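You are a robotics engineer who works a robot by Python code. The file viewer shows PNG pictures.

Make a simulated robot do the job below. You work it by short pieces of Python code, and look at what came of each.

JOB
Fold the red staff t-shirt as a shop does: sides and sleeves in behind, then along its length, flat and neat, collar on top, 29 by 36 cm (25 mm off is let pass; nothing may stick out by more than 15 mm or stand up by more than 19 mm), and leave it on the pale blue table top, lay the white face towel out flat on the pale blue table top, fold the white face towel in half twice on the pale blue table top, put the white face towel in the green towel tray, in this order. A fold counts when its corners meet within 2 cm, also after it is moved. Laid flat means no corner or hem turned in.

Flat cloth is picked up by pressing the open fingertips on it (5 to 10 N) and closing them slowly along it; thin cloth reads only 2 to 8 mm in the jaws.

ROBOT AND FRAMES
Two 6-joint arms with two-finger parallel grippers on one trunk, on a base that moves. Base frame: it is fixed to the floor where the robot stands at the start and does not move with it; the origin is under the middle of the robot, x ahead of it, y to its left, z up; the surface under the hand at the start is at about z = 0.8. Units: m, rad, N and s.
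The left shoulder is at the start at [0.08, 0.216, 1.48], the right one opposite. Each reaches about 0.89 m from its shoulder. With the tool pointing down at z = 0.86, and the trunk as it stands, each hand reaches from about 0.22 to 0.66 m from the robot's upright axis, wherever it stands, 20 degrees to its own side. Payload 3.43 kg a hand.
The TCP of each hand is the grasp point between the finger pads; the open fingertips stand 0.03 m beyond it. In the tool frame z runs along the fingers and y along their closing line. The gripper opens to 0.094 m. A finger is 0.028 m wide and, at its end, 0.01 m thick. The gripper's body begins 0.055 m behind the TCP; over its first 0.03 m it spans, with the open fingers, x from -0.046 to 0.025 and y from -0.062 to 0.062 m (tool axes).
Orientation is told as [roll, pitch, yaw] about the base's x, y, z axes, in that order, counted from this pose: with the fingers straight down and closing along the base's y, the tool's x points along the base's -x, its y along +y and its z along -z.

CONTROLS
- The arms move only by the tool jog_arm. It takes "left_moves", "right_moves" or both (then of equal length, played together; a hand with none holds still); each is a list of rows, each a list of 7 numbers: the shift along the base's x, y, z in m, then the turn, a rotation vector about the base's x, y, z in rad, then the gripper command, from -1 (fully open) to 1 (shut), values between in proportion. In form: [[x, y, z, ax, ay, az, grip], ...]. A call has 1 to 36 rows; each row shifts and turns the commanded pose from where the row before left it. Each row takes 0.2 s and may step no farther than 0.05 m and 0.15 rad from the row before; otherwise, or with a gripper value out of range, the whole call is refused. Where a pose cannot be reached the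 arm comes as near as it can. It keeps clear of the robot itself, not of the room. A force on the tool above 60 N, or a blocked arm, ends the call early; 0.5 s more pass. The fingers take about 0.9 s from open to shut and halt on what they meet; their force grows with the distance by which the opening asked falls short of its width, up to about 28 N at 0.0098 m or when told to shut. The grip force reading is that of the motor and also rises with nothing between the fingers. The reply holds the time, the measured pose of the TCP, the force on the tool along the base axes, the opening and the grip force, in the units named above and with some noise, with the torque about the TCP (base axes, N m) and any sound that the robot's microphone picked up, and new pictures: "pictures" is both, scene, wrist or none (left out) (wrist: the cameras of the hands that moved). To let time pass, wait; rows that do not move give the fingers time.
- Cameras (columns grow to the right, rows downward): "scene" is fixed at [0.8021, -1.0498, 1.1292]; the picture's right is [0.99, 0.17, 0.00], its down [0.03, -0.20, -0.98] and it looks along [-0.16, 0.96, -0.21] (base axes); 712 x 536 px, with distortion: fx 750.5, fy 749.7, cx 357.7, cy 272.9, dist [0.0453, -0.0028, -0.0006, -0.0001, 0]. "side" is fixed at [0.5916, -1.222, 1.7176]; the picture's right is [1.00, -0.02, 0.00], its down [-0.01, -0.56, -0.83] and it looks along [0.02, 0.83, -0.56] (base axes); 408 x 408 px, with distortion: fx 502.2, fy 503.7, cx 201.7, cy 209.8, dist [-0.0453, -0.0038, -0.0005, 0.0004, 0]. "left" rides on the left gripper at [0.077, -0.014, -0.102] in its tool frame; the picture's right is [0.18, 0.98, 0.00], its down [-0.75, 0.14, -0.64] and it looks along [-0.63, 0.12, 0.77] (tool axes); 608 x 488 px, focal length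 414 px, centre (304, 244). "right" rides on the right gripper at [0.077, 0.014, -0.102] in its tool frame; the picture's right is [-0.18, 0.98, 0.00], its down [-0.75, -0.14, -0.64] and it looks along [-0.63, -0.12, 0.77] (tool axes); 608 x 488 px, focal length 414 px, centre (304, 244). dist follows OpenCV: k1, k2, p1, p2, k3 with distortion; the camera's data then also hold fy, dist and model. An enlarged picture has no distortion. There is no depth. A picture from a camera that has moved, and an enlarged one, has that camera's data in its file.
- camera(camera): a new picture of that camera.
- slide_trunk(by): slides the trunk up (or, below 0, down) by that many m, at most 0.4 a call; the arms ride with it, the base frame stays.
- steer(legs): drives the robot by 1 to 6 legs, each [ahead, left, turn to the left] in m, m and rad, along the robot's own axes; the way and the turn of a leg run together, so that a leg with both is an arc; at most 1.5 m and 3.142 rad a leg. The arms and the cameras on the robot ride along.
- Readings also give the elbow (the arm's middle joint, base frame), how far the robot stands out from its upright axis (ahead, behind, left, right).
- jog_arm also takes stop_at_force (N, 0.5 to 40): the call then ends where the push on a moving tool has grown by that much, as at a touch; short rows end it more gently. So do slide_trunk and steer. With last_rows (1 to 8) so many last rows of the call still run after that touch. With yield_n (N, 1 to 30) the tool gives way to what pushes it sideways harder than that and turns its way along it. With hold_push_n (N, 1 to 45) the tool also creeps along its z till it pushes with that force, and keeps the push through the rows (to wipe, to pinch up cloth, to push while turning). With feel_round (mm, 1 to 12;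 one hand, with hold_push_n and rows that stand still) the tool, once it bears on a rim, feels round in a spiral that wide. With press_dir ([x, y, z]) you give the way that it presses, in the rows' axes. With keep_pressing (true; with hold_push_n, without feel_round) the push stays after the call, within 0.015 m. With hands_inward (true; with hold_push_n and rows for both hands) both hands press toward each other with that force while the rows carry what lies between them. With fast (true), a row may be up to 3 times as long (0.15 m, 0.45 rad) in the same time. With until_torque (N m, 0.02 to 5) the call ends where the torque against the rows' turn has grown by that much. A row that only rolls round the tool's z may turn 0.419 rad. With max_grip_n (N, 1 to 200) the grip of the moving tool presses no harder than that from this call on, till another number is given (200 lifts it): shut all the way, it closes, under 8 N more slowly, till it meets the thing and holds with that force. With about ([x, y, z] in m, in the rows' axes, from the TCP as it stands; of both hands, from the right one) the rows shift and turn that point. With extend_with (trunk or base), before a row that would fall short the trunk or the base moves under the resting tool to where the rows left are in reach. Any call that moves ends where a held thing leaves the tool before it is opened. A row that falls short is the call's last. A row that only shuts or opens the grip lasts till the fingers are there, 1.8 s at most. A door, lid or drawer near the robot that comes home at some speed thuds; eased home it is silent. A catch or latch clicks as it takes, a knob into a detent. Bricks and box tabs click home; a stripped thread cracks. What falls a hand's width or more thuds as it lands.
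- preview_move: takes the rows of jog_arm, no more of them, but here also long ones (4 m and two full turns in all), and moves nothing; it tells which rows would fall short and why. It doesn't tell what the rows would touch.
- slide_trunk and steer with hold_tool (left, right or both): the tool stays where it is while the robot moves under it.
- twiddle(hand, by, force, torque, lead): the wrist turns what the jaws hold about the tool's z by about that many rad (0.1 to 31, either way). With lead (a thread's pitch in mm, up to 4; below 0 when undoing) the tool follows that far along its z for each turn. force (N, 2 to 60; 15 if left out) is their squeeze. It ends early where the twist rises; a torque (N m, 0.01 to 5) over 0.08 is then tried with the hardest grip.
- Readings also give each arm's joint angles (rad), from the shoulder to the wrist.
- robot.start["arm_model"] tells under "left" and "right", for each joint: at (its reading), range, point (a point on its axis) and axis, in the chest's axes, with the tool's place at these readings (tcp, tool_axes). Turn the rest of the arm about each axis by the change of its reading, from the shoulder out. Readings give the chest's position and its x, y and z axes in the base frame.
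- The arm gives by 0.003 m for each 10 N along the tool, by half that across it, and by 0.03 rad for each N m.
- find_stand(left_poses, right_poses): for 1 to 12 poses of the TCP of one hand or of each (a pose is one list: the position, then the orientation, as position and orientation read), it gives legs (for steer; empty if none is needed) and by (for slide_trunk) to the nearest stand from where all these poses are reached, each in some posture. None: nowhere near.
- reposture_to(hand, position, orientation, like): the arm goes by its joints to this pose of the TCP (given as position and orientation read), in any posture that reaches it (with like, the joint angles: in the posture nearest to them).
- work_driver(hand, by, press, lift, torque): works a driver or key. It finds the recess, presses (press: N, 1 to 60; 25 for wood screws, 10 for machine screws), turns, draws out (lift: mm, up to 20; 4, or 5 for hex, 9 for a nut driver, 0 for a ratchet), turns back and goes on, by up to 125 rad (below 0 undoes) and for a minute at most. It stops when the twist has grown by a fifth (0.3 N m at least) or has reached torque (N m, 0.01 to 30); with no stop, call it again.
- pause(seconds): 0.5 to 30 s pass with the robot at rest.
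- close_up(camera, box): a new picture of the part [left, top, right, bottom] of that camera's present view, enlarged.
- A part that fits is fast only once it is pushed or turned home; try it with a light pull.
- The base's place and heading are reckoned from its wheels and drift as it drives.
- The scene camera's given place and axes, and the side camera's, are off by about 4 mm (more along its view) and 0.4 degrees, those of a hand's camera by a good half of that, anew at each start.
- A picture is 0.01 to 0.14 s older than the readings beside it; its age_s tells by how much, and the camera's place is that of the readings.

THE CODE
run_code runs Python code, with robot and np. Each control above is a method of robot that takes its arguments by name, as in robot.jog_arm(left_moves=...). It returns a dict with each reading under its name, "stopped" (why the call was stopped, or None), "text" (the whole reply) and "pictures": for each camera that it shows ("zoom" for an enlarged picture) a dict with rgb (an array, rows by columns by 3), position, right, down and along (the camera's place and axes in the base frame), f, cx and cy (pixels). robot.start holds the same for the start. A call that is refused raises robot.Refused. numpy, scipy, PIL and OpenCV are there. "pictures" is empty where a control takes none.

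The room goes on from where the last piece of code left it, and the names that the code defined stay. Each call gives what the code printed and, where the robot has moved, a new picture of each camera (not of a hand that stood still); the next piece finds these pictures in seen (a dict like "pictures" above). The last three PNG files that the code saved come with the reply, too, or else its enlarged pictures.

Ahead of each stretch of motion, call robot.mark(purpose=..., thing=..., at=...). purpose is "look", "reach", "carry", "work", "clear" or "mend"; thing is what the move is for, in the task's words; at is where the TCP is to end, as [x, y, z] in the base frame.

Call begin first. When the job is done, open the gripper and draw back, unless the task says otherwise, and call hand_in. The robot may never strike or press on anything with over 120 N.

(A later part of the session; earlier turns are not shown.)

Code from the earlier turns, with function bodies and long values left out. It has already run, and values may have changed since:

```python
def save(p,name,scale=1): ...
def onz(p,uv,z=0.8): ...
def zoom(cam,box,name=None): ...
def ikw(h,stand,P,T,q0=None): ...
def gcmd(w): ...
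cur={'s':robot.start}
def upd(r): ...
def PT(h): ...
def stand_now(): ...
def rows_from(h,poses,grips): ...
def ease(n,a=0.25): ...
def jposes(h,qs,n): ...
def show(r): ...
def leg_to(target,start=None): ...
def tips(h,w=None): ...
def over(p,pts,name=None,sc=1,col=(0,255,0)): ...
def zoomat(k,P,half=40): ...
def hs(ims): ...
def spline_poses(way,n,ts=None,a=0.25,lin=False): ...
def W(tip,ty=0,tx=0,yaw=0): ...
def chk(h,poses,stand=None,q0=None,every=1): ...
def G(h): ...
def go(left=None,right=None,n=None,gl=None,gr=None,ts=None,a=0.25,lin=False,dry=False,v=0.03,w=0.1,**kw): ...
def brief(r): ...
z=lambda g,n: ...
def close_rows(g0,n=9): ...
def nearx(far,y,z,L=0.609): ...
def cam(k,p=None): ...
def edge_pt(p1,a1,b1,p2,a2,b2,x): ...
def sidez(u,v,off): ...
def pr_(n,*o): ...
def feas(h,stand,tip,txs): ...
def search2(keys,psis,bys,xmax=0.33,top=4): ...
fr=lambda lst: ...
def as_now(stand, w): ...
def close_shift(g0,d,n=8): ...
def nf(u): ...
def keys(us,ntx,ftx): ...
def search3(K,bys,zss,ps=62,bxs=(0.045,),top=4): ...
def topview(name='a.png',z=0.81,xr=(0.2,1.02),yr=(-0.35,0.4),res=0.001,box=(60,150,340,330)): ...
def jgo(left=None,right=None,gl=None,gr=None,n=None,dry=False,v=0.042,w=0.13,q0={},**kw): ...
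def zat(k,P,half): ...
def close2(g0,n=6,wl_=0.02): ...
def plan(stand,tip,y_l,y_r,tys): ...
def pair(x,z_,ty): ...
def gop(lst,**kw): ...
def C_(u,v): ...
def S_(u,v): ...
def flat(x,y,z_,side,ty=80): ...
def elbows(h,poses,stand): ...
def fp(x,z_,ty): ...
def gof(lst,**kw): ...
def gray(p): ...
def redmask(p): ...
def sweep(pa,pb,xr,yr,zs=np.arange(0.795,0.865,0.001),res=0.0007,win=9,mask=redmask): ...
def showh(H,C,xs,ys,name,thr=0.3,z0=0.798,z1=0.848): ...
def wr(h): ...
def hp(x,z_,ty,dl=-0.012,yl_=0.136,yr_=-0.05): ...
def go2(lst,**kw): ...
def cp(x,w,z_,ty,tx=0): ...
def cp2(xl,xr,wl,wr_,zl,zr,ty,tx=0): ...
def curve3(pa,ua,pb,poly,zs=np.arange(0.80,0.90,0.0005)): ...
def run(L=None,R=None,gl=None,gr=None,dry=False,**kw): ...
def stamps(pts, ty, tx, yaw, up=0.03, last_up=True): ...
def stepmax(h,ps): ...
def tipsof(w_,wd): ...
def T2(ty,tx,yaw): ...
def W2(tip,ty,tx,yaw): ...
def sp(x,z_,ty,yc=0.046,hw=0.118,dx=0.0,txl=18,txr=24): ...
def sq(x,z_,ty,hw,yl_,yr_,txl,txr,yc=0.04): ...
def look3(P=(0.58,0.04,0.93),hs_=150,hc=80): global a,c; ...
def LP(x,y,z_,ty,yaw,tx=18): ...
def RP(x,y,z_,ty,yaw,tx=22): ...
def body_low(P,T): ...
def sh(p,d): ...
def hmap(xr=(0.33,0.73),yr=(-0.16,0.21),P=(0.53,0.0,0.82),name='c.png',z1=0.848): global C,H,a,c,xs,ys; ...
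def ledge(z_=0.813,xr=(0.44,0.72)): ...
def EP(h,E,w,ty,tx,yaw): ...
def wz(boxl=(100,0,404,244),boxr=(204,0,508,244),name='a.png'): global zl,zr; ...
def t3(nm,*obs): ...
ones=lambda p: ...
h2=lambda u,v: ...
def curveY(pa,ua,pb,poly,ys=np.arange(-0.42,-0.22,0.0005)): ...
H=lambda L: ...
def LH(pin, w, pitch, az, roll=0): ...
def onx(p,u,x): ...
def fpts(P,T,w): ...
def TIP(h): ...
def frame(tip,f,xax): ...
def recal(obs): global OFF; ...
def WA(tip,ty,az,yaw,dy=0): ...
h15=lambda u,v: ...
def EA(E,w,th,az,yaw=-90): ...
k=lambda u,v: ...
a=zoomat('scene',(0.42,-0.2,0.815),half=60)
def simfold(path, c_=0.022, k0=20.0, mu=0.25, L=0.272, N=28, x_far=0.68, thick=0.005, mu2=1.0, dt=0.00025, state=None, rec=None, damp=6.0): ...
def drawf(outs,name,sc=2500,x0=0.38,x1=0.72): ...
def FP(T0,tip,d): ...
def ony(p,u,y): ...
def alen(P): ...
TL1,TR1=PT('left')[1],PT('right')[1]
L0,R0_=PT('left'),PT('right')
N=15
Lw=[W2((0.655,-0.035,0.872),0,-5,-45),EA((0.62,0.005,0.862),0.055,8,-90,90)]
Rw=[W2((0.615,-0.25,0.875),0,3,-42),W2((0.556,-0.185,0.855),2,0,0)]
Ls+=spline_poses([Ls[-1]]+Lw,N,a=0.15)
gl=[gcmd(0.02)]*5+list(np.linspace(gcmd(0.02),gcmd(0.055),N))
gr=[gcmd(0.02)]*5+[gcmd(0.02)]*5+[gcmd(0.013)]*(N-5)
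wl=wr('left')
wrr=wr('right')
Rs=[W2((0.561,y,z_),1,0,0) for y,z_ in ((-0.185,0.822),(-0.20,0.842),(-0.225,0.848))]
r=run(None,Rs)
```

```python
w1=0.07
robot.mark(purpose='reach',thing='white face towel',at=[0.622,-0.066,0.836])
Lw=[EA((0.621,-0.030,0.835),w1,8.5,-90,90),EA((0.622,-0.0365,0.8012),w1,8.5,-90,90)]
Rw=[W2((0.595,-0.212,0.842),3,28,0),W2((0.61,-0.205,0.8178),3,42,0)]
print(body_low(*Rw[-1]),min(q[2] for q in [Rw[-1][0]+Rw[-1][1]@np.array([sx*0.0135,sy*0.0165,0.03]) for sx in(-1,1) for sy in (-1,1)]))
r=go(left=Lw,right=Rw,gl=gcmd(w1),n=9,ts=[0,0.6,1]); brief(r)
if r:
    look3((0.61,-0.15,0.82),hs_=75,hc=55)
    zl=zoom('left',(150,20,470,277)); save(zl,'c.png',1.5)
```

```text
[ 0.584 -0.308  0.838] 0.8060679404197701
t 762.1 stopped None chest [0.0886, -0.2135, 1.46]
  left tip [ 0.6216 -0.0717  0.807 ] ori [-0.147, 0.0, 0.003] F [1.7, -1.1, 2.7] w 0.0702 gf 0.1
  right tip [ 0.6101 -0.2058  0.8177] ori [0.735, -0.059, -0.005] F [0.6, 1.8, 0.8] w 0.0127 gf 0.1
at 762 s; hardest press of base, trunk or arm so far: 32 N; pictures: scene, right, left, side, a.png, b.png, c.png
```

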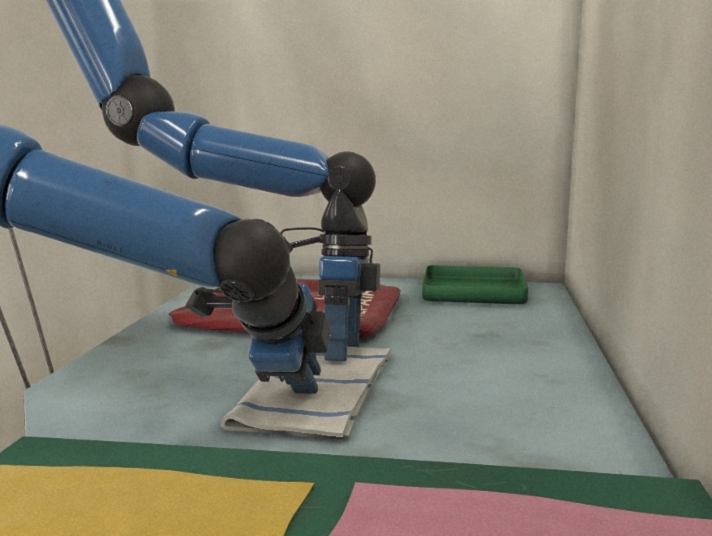

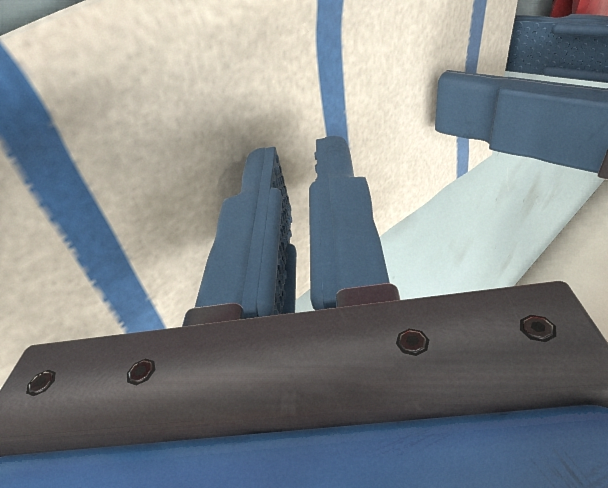

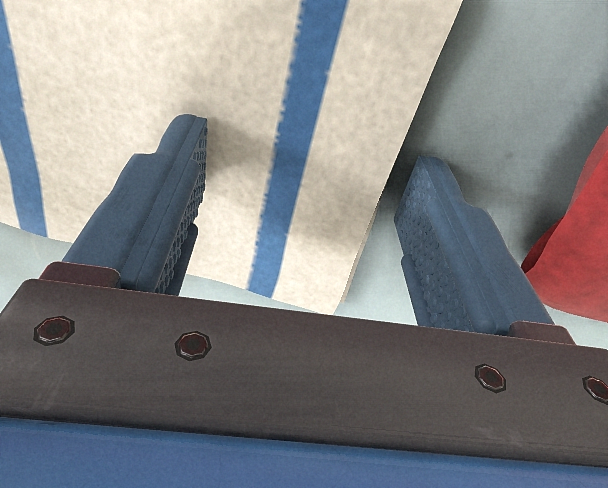

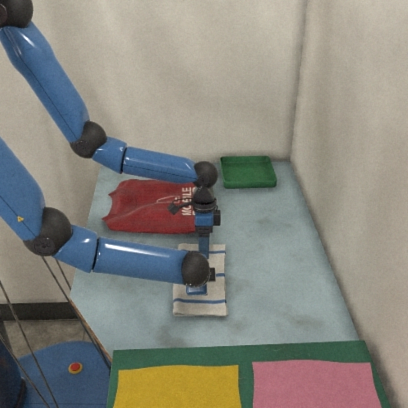

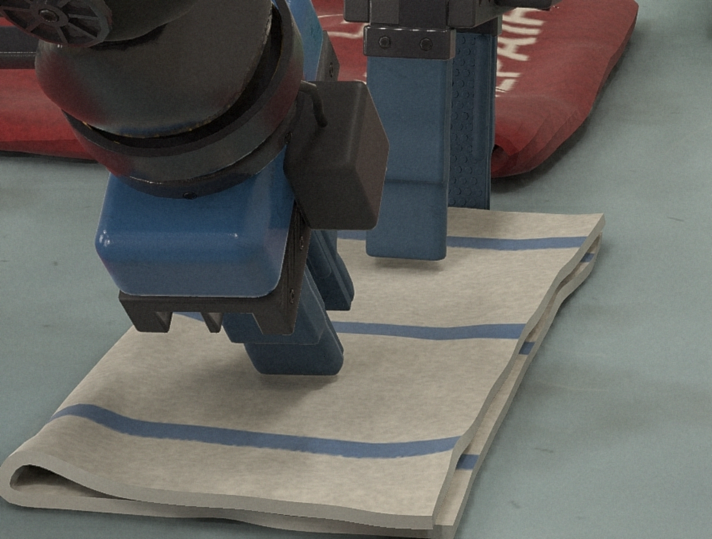

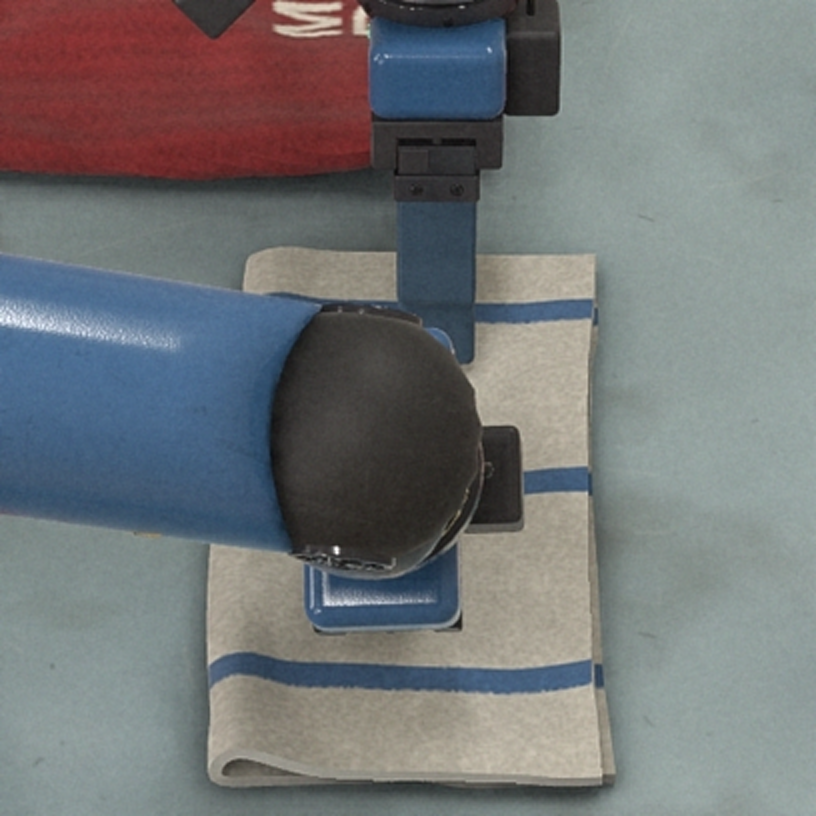

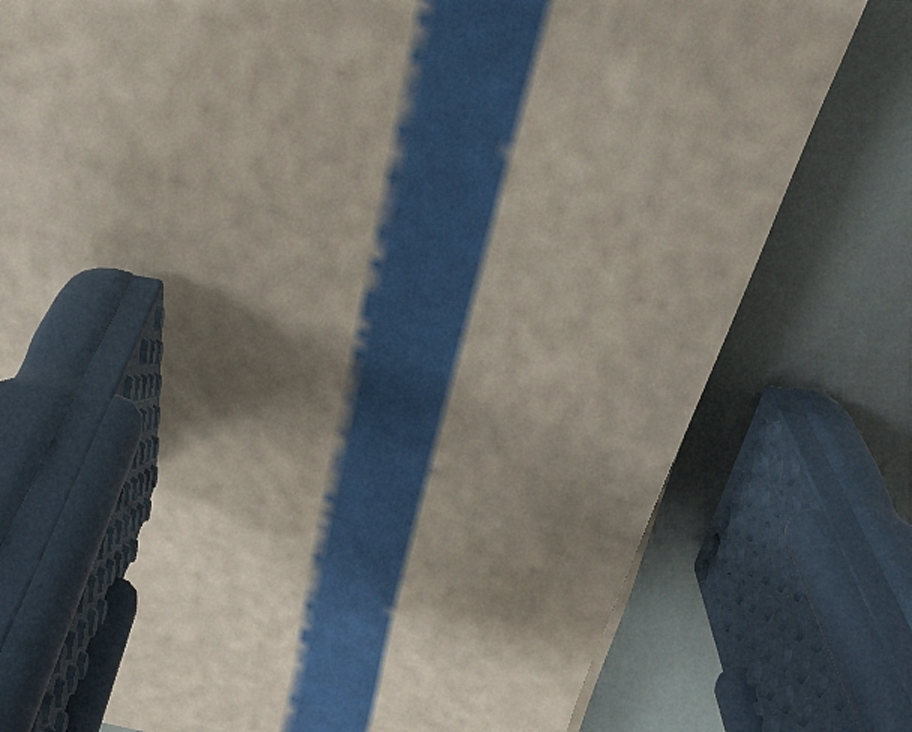

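```python
pc=onz(zl,h15(766,390),0.8018); e1=onz(zl,h15(720,350),0.810); e2=onz(zl,h15(655,505),0.8025); print(pc.round(4),e1.round(4),e2.round(4))
y0=-0.0445
Ls=[EA((0.622,y0-d,z_+0.0006),w1,t,-90,90) for d,z_,t in [(-0.005,0.8012,8.5),(-0.0015,0.8012,8.5),(0.001,0.8013,8.5),(0.0025,0.8045,14),(0.0045,0.809,22),(0.007,0.814,30),(0.010,0.819,38),(0.014,0.822,45)]]
Rs=[W2((0.61,-0.2055,0.8140),3,42,0)]
r=run(Ls,Rs); brief(r)
if r:
    look3((0.61,-0.1,0.82),hs_=60,hc=55)
    zl=zoom('left',(250,20,570,277)); save(zl,'c.png',1.5)
```

```text
[ 0.6071 -0.0345  0.8018] [ 0.6    -0.0432  0.81  ] [ 0.6263 -0.0427  0.8025]
t 764.2 stopped None chest [0.088, -0.2135, 1.46]
  left tip [ 0.6222 -0.0831  0.8473] ori [-0.782, -0.005, -0.002] F [1.3, -0.1, -0.5] w 0.0702 gf 0.0
  right tip [ 0.6106 -0.2051  0.8158] ori [0.733, -0.047, 0.005] F [0.1, -0.6, 8.3] w 0.0122 gf 0.0
at 764 s; hardest press of base, trunk or arm so far: 32 N; pictures: scene, left, side, a.png, b.png, c.png
```

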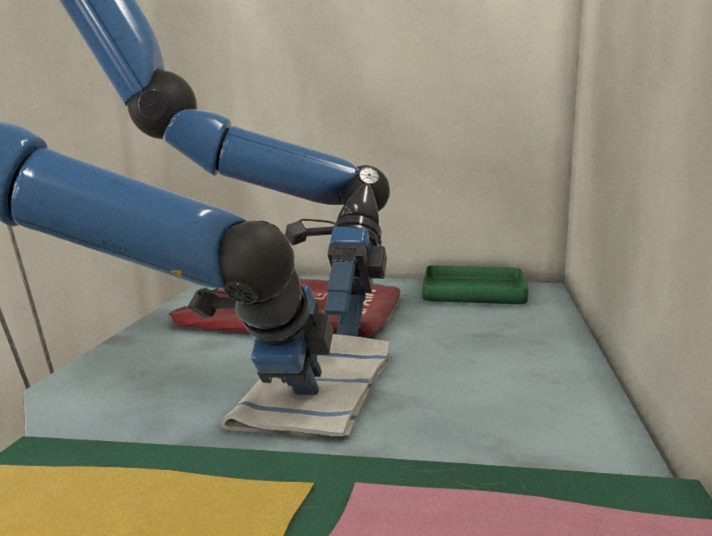

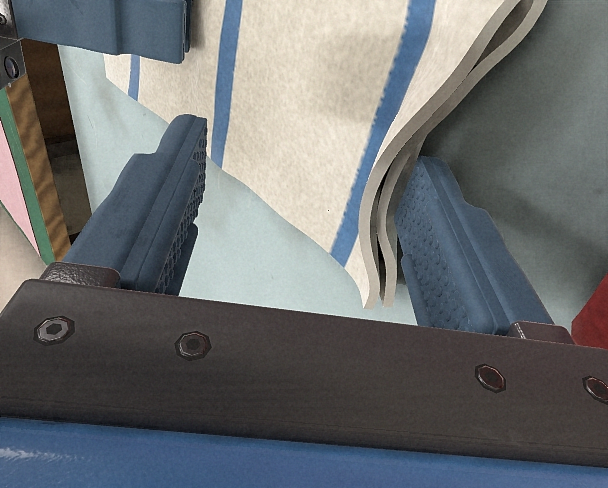

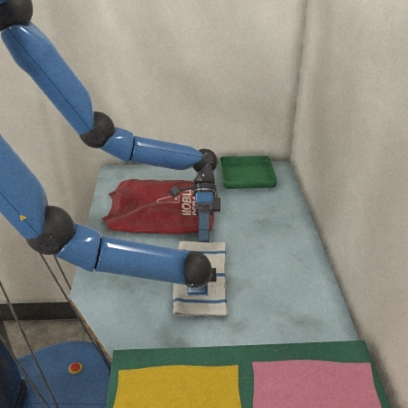

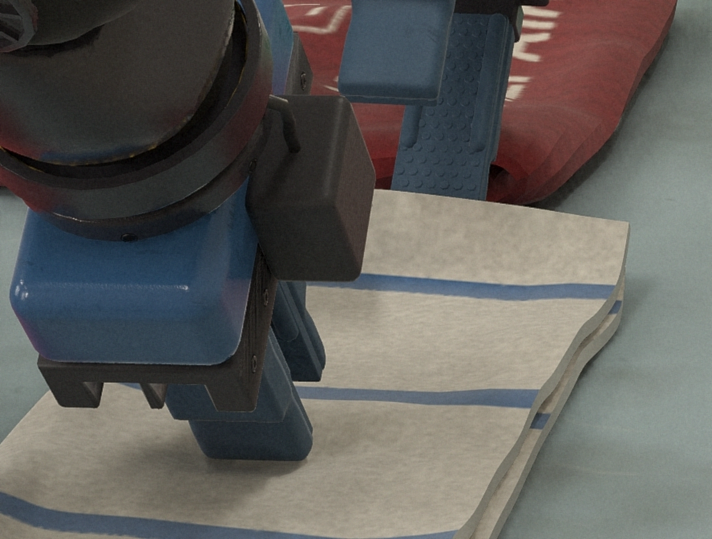

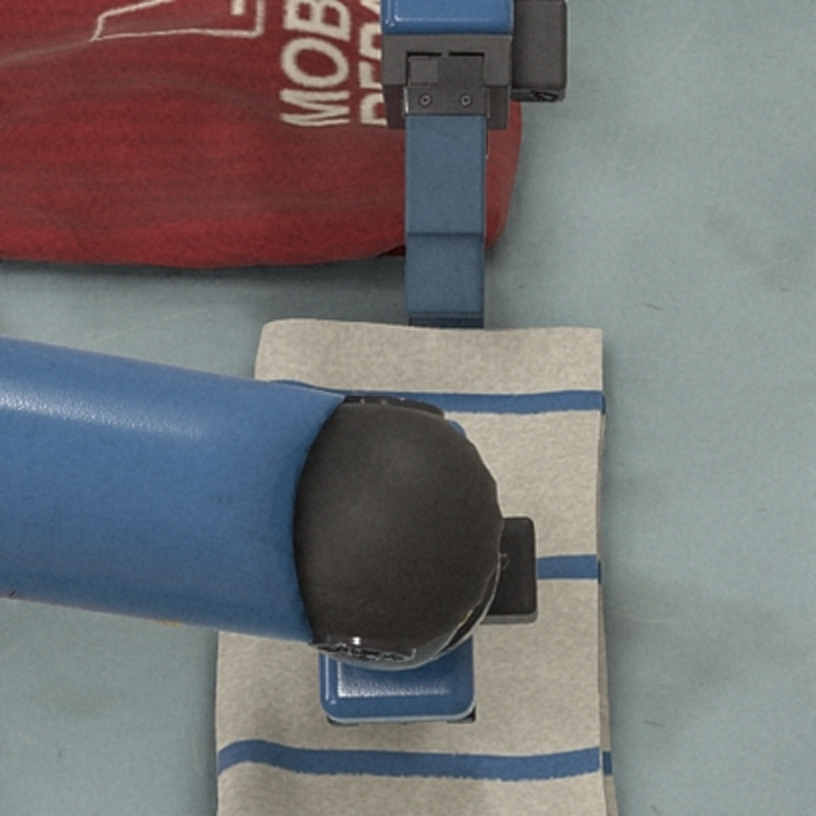

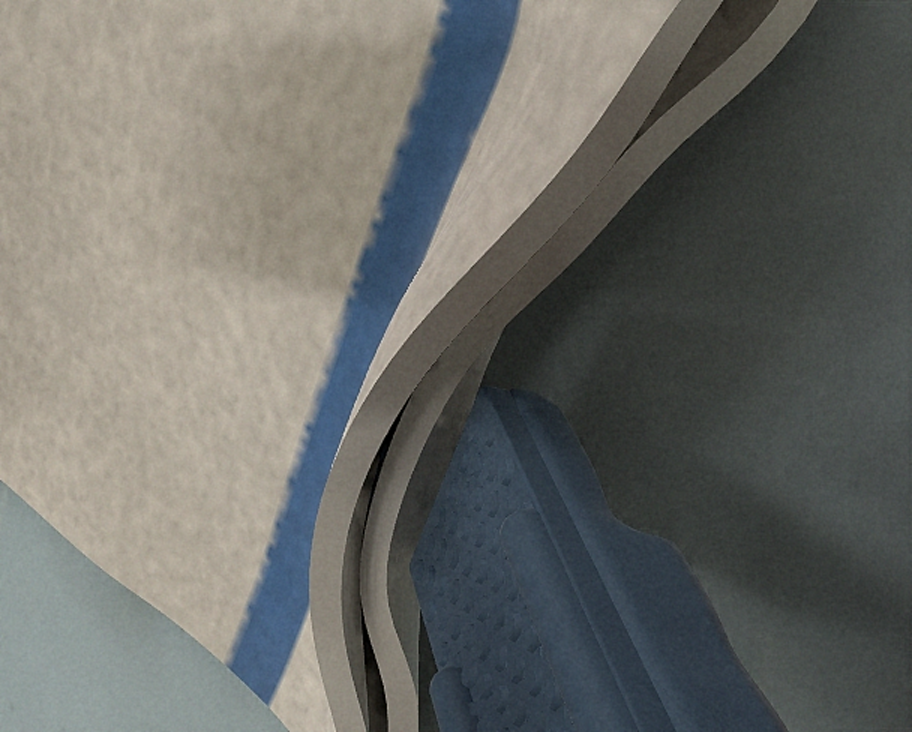

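```python
P,T=PT('left'); E=TIP('left')+T[:,1]*0.035; print('E',E.round(4))
ys=np.arange(-0.09,-0.03,0.0003)
cv=curveY(a,[(400,190),(440,195),(480,200),(560,212),(630,222)],zl,[h15(*u) for u in [(680,0),(560,170),(450,280),(380,370),(330,480),(310,580),(318,670),(335,730)]],ys=ys); print(cv)
for q in cv: print(((q[:3]-E)@T).round(4))
for u in [(440,430),(400,510),(388,580)]:
    for x in (0.615,0.622,0.63): print(u,x,((onx(zl,h15(*u),x)-E)@T).round(4))
```

```text
E [ 0.6223 -0.0583  0.8228]
[[ 6.14800e-01 -6.45000e-02  8.33900e-01  6.58400e-01]
 [ 6.27200e-01 -6.54000e-02  8.33200e-01  7.66100e-01]
 [ 6.39200e-01 -6.45000e-02  8.32000e-01  3.90900e-01]
 [ 6.62200e-01 -5.61000e-02  8.26900e-01  2.26700e-01]
 [ 6.83500e-01 -5.64000e-02  8.24900e-01  5.68623e+01]]
[ 0.0075 -0.0123 -0.0036]
[-0.0049 -0.0124 -0.0024]
[-0.0169 -0.0108 -0.0022]
[-0.0399 -0.0012 -0.0044]
[-0.0612  0.0001 -0.0027]
(440, 430) 0.615 [0.0073 0.0002 0.0016]
(440, 430) 0.622 [0.0004 0.0053 0.0151]
(440, 430) 0.63 [-0.0075  0.0111  0.0306]
(400, 510) 0.615 [ 0.0073 -0.0086 -0.0191]
(400, 510) 0.622 [ 0.0003 -0.0044 -0.0077]
(400, 510) 0.63 [-0.0076  0.0004  0.0054]
(388, 580) 0.615 [ 0.0072 -0.0122 -0.0332]
(388, 580) 0.622 [ 0.0002 -0.0084 -0.0232]
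(388, 580) 0.63 [-0.0077 -0.0041 -0.0118]
at 764 s; hardest press of base, trunk or arm so far: 32 N; pictures: none, as the robot has not moved
```

```python
Ls=[EA((0.622,-0.0615,0.8205),w1,49,-90,90),EA((0.622,-0.066,0.8175),w1-0.003,52,-90,90),EA((0.622,-0.069,0.8165),0.056,52,-90,90),EA((0.622,-0.069,0.8165),0.042,52,-90,90),EA((0.622,-0.069,0.8165),0.034,52,-90,90)]
print(body_low(*Ls[-1]))
r=run(Ls,None,[gcmd(w1),gcmd(0.056),gcmd(0.042),gcmd(0.032),gcmd(0.032)]); brief(r)
if r:
    look3((0.61,-0.1,0.82),hs_=60,hc=55)
    zl=zoom('left',(200,20,520,277)); save(zl,'c.png',1.5)
```

```text
[0.668 0.026 0.833]
t 765.7 stopped None chest [0.0879, -0.2136, 1.46]
  left tip [ 0.621  -0.0796  0.83  ] ori [-0.909, -0.002, 0.005] F [2.0, 0.7, 0.8] w 0.0497 gf 0.5
  right tip [ 0.6106 -0.2051  0.8158] ori [0.733, -0.047, 0.003] F [0.2, -0.8, 8.1] w 0.0122 gf 0.1
at 767 s; hardest press of base, trunk or arm so far: 32 N; pictures: scene, left, side, a.png, b.png, c.png
```

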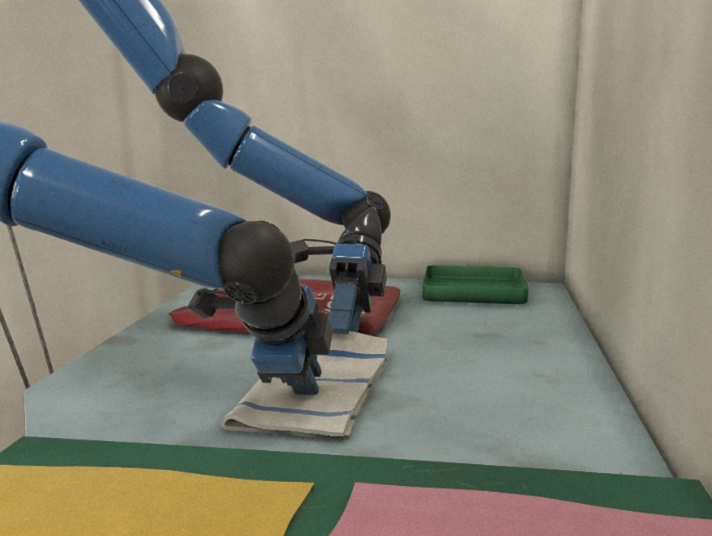

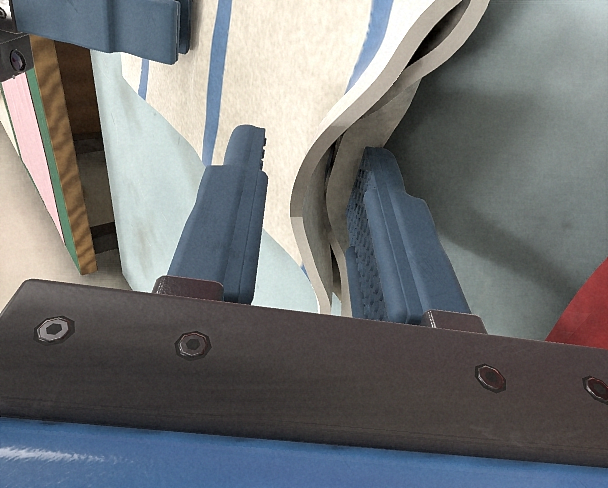

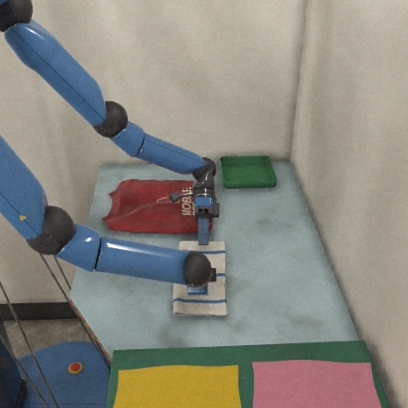

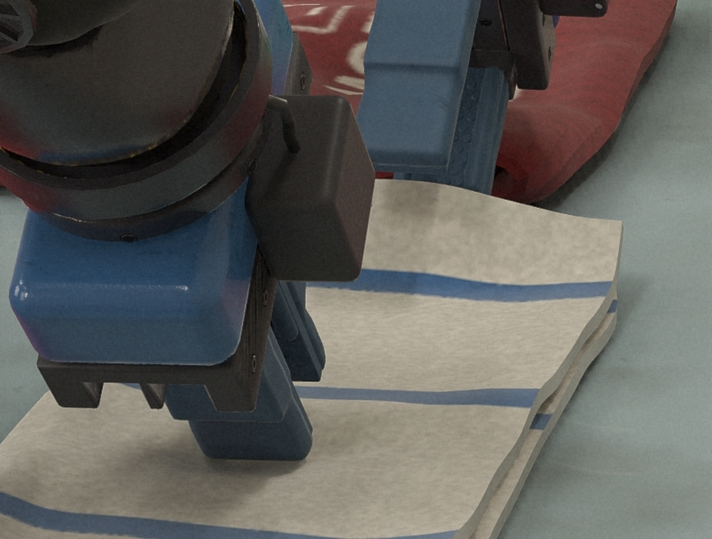

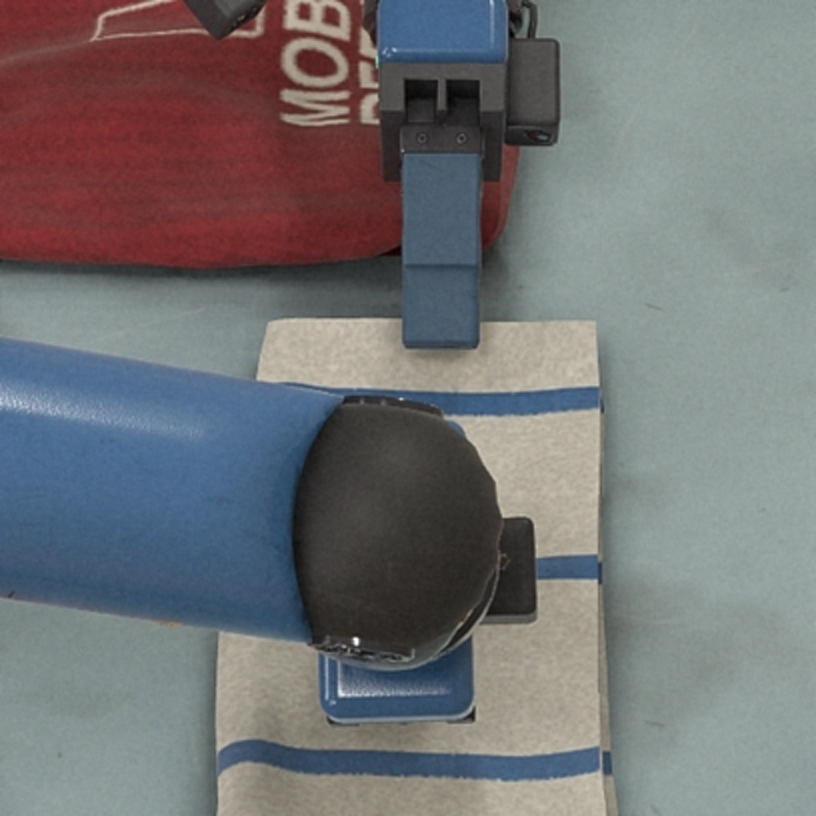

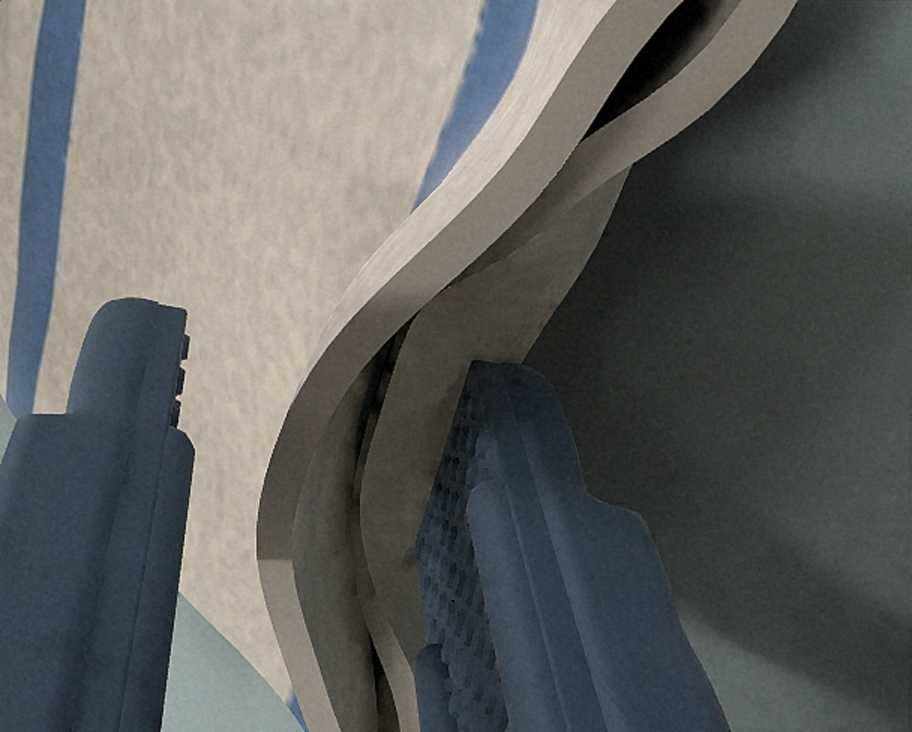

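```python
r=upd(robot.pause(seconds=0.5)); brief(r)
look3((0.61,-0.1,0.82),hs_=60,hc=55); zl=zoom('left',(230,60,450,237))
P,T=PT('left'); w_=cur['s']['left_gripper_width']; E=TIP('left')+T[:,1]*w_/2; print('E',E.round(4),w_)
pts=[E+T@np.array([x,-y,-d]) for x in (0.0135,) for y in (0,0.005,0.01,0.015) for d in (0,0.005,0.01,0.015)]
over(zl,pts,'c.png',2)
```

```text
t 767.3 stopped None chest [0.0878, -0.2137, 1.46]
  left tip [ 0.621  -0.0794  0.8298] ori [-0.911, 0.002, 0.005] F [3.8, 2.5, 1.1] w 0.0324 gf 0.1
  right tip [ 0.6106 -0.2051  0.8158] ori [0.733, -0.047, 0.003] F [0.3, -0.7, 8.0] w 0.0122 gf 0.1
E [ 0.6209 -0.0695  0.817 ] 0.0324
at 767 s; hardest press of base, trunk or arm so far: 32 N; pictures: scene, side, a.png, b.png, c.png
```

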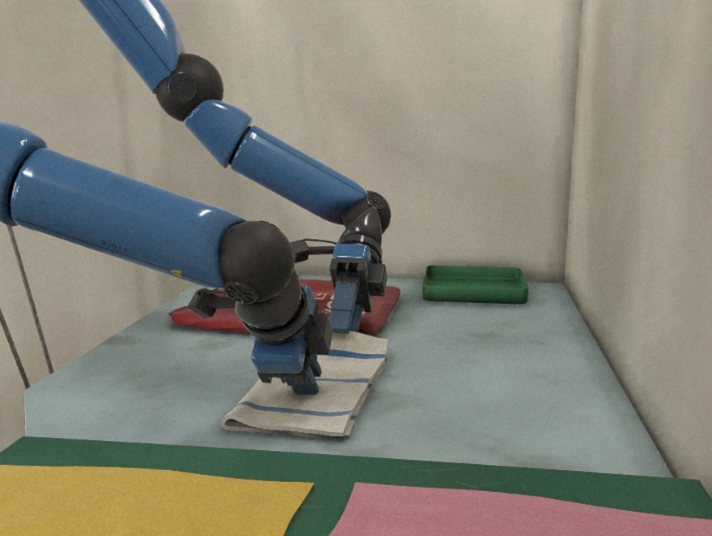

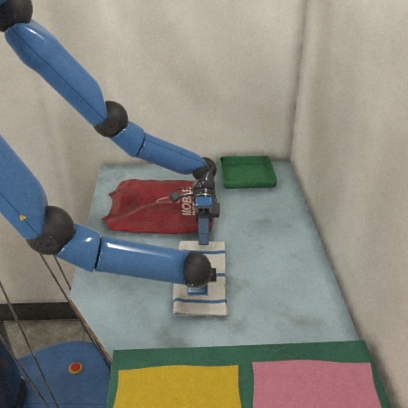

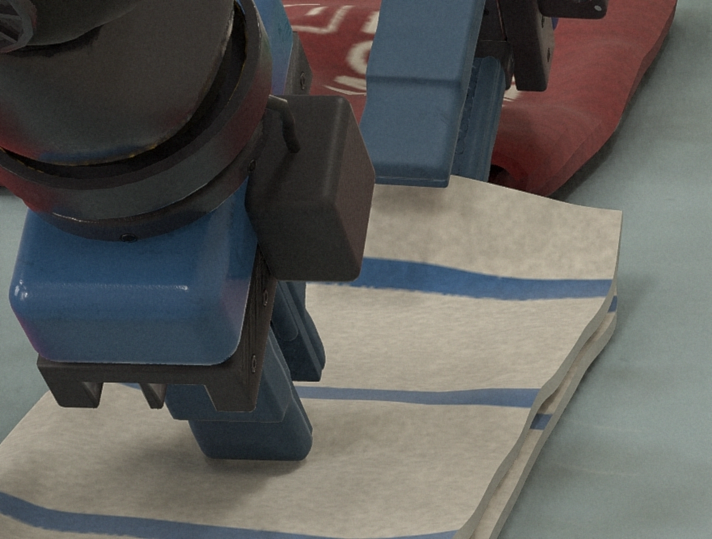

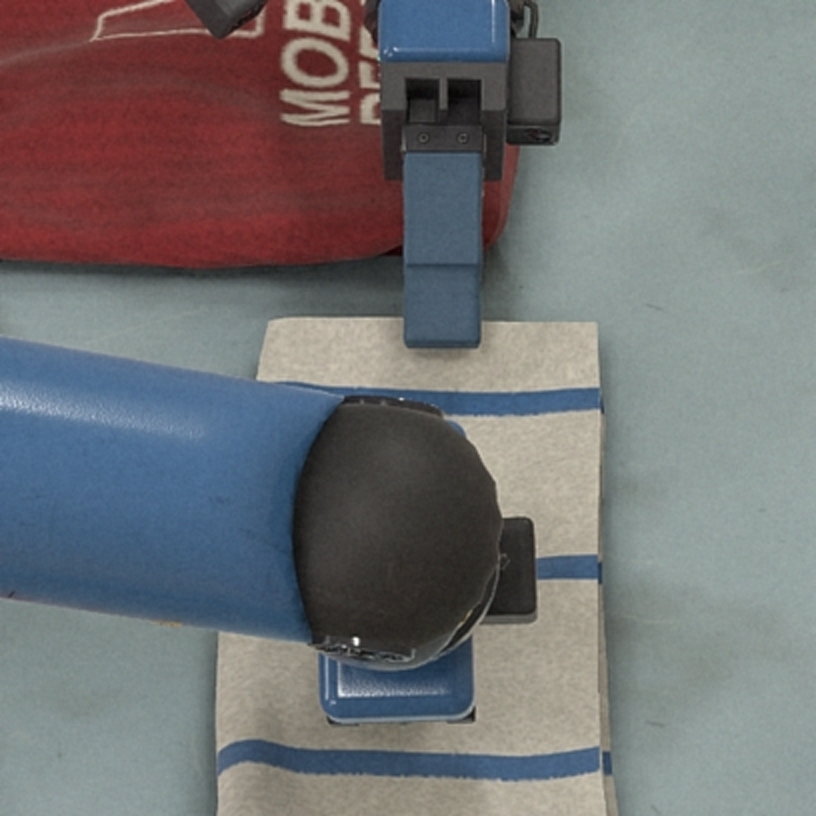

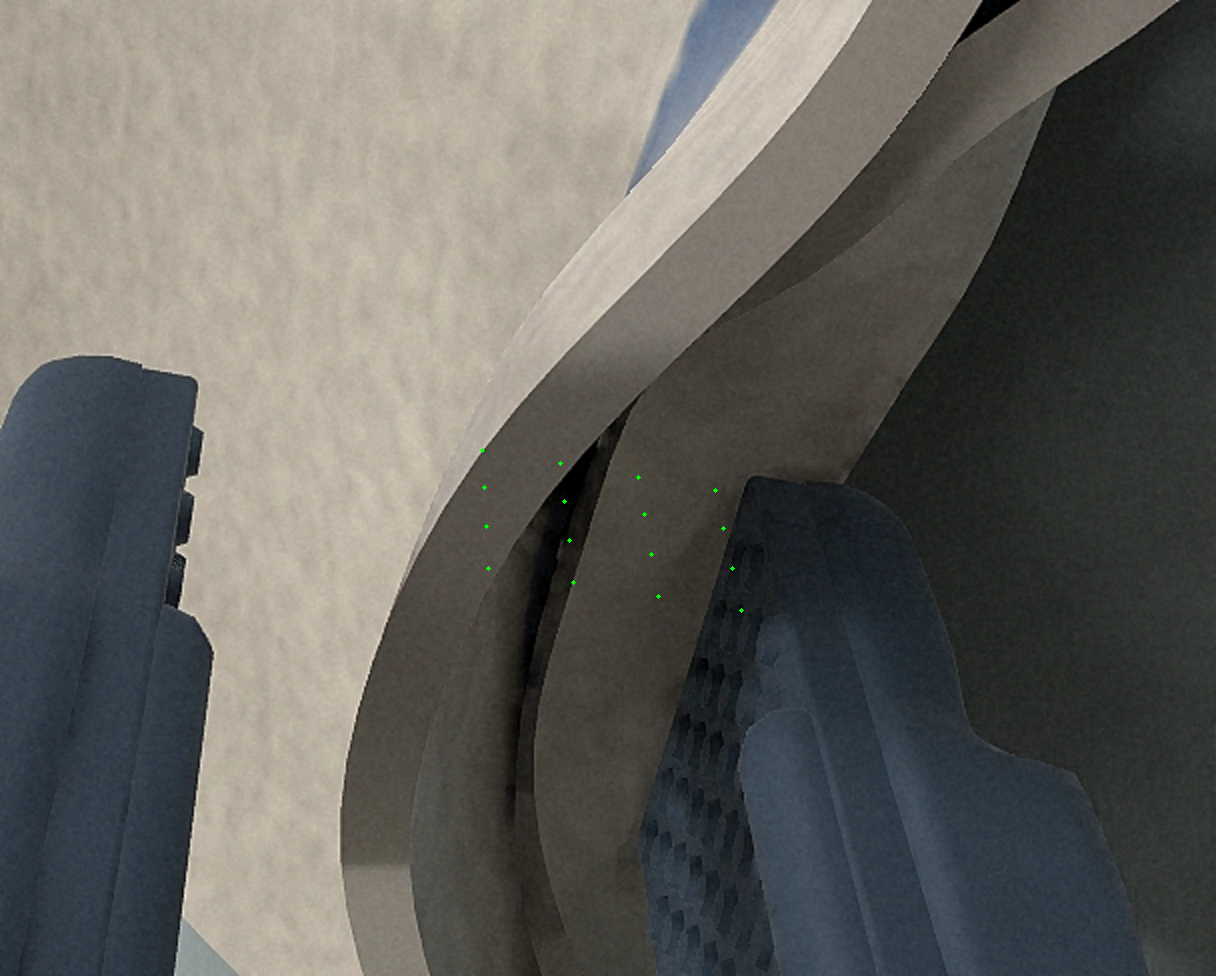

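```python
w2=0.0324
Ls=[EA((0.621,-0.0695+0.002*i/5,0.817-0.0005*i/5),w2,52-8*i,-90,90) for i in range(1,6)]
r=run(Ls,None); brief(r)
zl=zoom('left',(230,60,450,237)); save(zl,'a.png',1.5)
```

```text
t 769.0 stopped None chest [0.0879, -0.2134, 1.46]
  left tip [ 0.6218 -0.0833  0.8195] ori [-0.211, -0.002, -0.002] F [-0.3, 2.6, 0.6] w 0.0324 gf 0.0
  right tip [ 0.6108 -0.205   0.8158] ori [0.735, -0.049, 0.003] F [1.1, 2.4, 6.3] w 0.0119 gf 0.0
at 769 s; hardest press of base, trunk or arm so far: 32 N; pictures: scene, left, side, a.png
```

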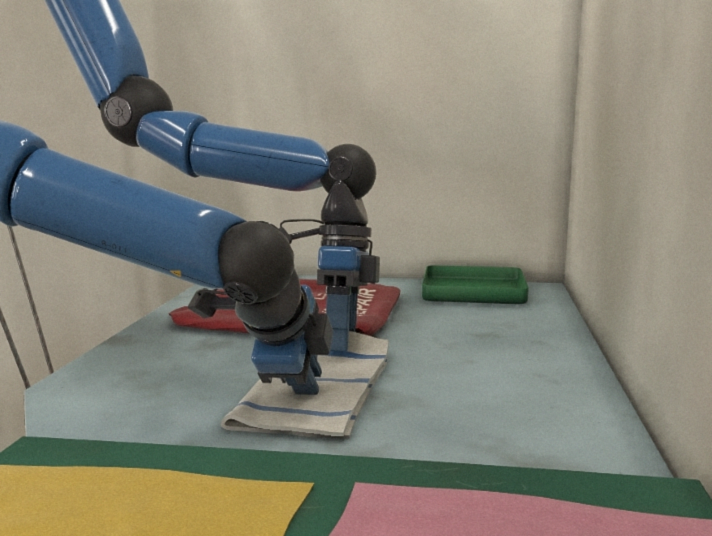

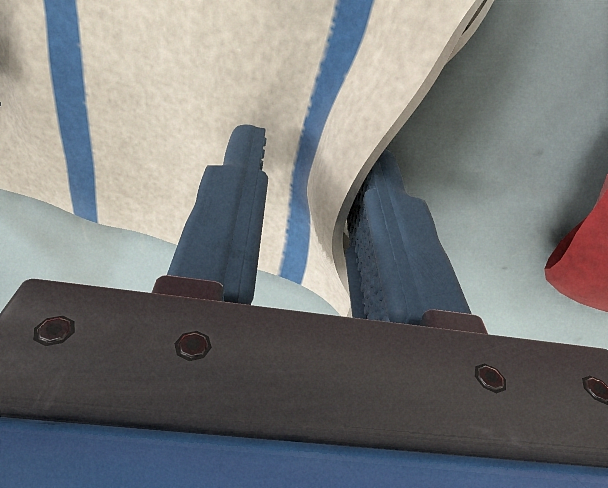

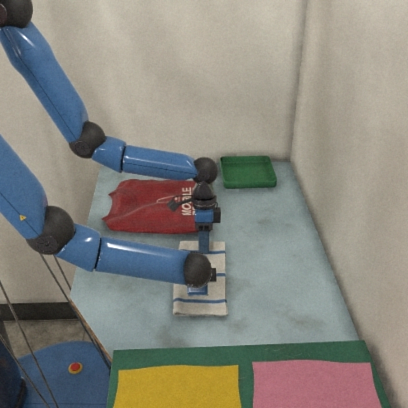

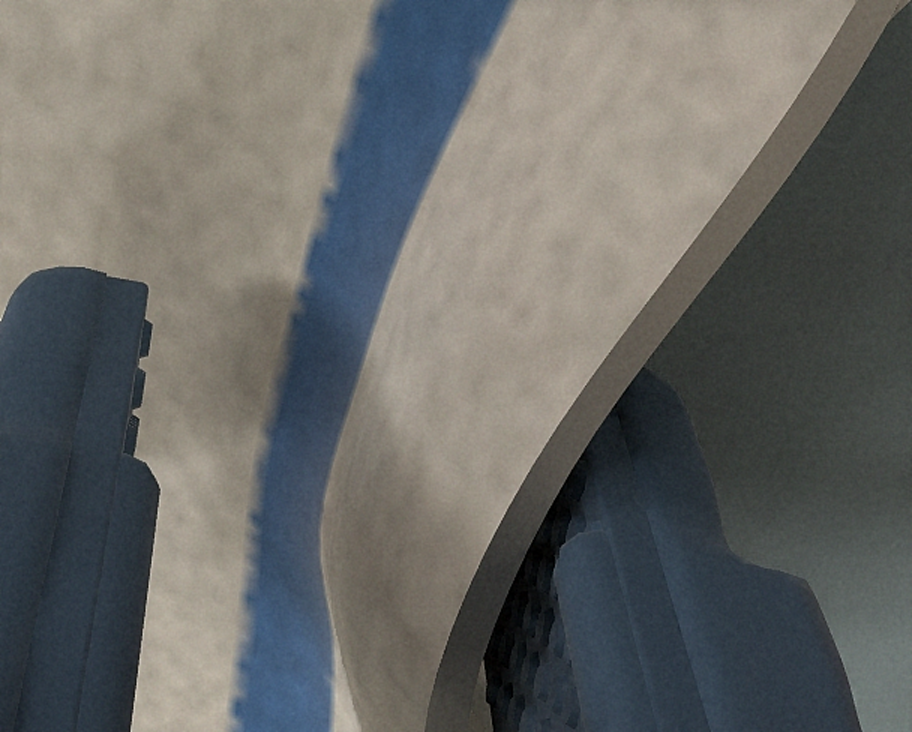

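```python
a=zoomat('scene',(0.63,-0.075,0.825),half=40); c=zoomat('side',(0.63,-0.075,0.825),half=34)
over(a,tips('left'),'a.png',1.5); over(c,tips('left'),'b.png',2)
pts=[(0.6355,y,z_) for y in (-0.07,-0.08,-0.09) for z_ in (0.81,0.82,0.83,0.84)]
zl=zoom('left',(200,80,480,305)); over(zl,pts,'c.png',1.5)
```

```text
at 769 s; hardest press of base, trunk or arm so far: 32 N; pictures: a.png, b.png, c.png
```

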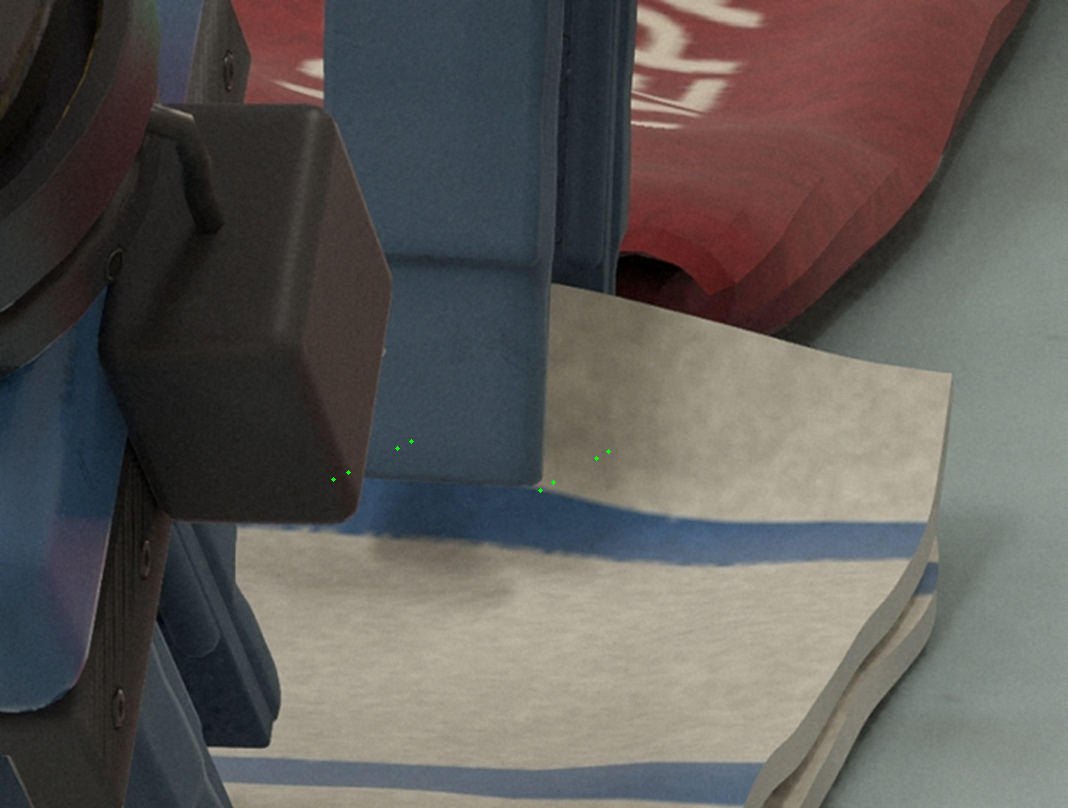

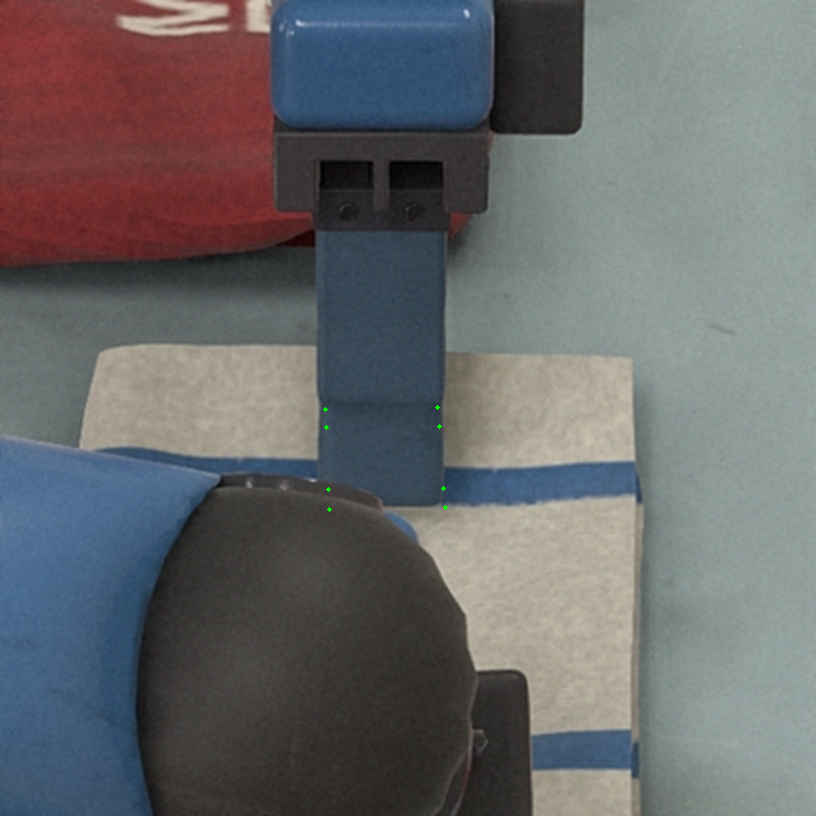

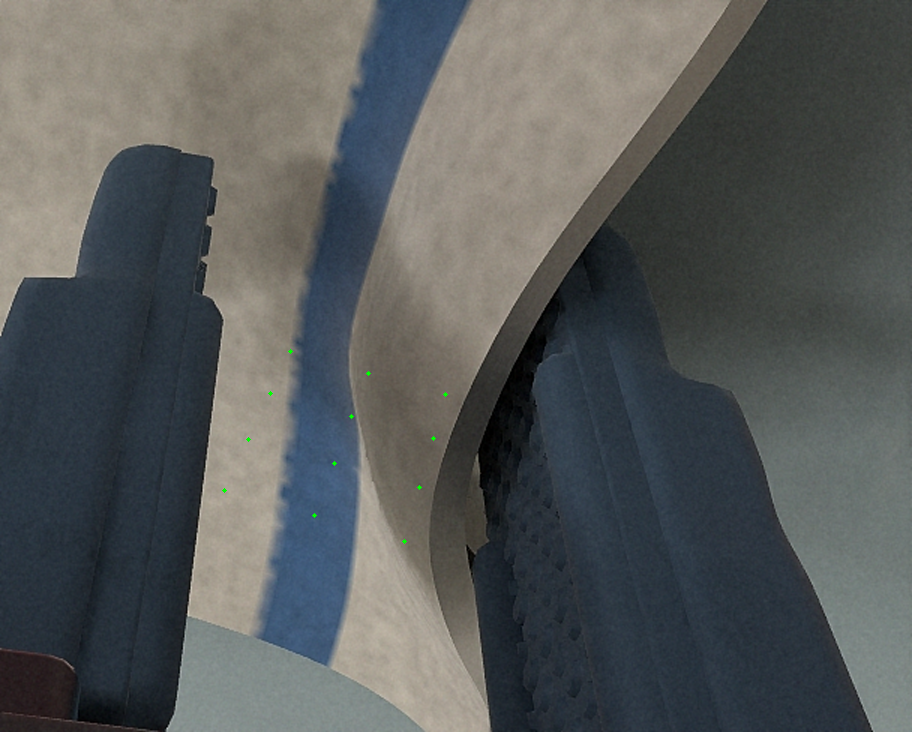

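```python
Ls=[EA((0.6215,-0.0675,0.8165),w_,14,-90,90) for w_ in (0.032,0.027,0.018,0.011,0.008,0.008)]
r=run(Ls,None,[gcmd(0.02),gcmd(0.012),1,1,1,1]); brief(r)
if r['left_gripper_force']<5: r=upd(robot.pause(seconds=0.6)); brief(r)
zl=zoom('left',(200,60,440,253)); save(zl,'a.png',1.5)
a=zoomat('scene',(0.63,-0.075,0.825),half=40); save(a,'b.png',1.2)
```

```text
t 770.7 stopped None chest [0.088, -0.2135, 1.46]
  left tip [ 0.6219 -0.0712  0.8172] ori [-0.241, -0.002, -0.002] F [1.4, -1.5, 0.9] w 0.0054 gf 9.3
  right tip [ 0.6108 -0.205   0.8157] ori [0.735, -0.049, 0.003] F [1.1, 2.1, 6.4] w 0.0119 gf 0.1
at 771 s; hardest press of base, trunk or arm so far: 32 N; pictures: scene, left, side, a.png, b.png
```

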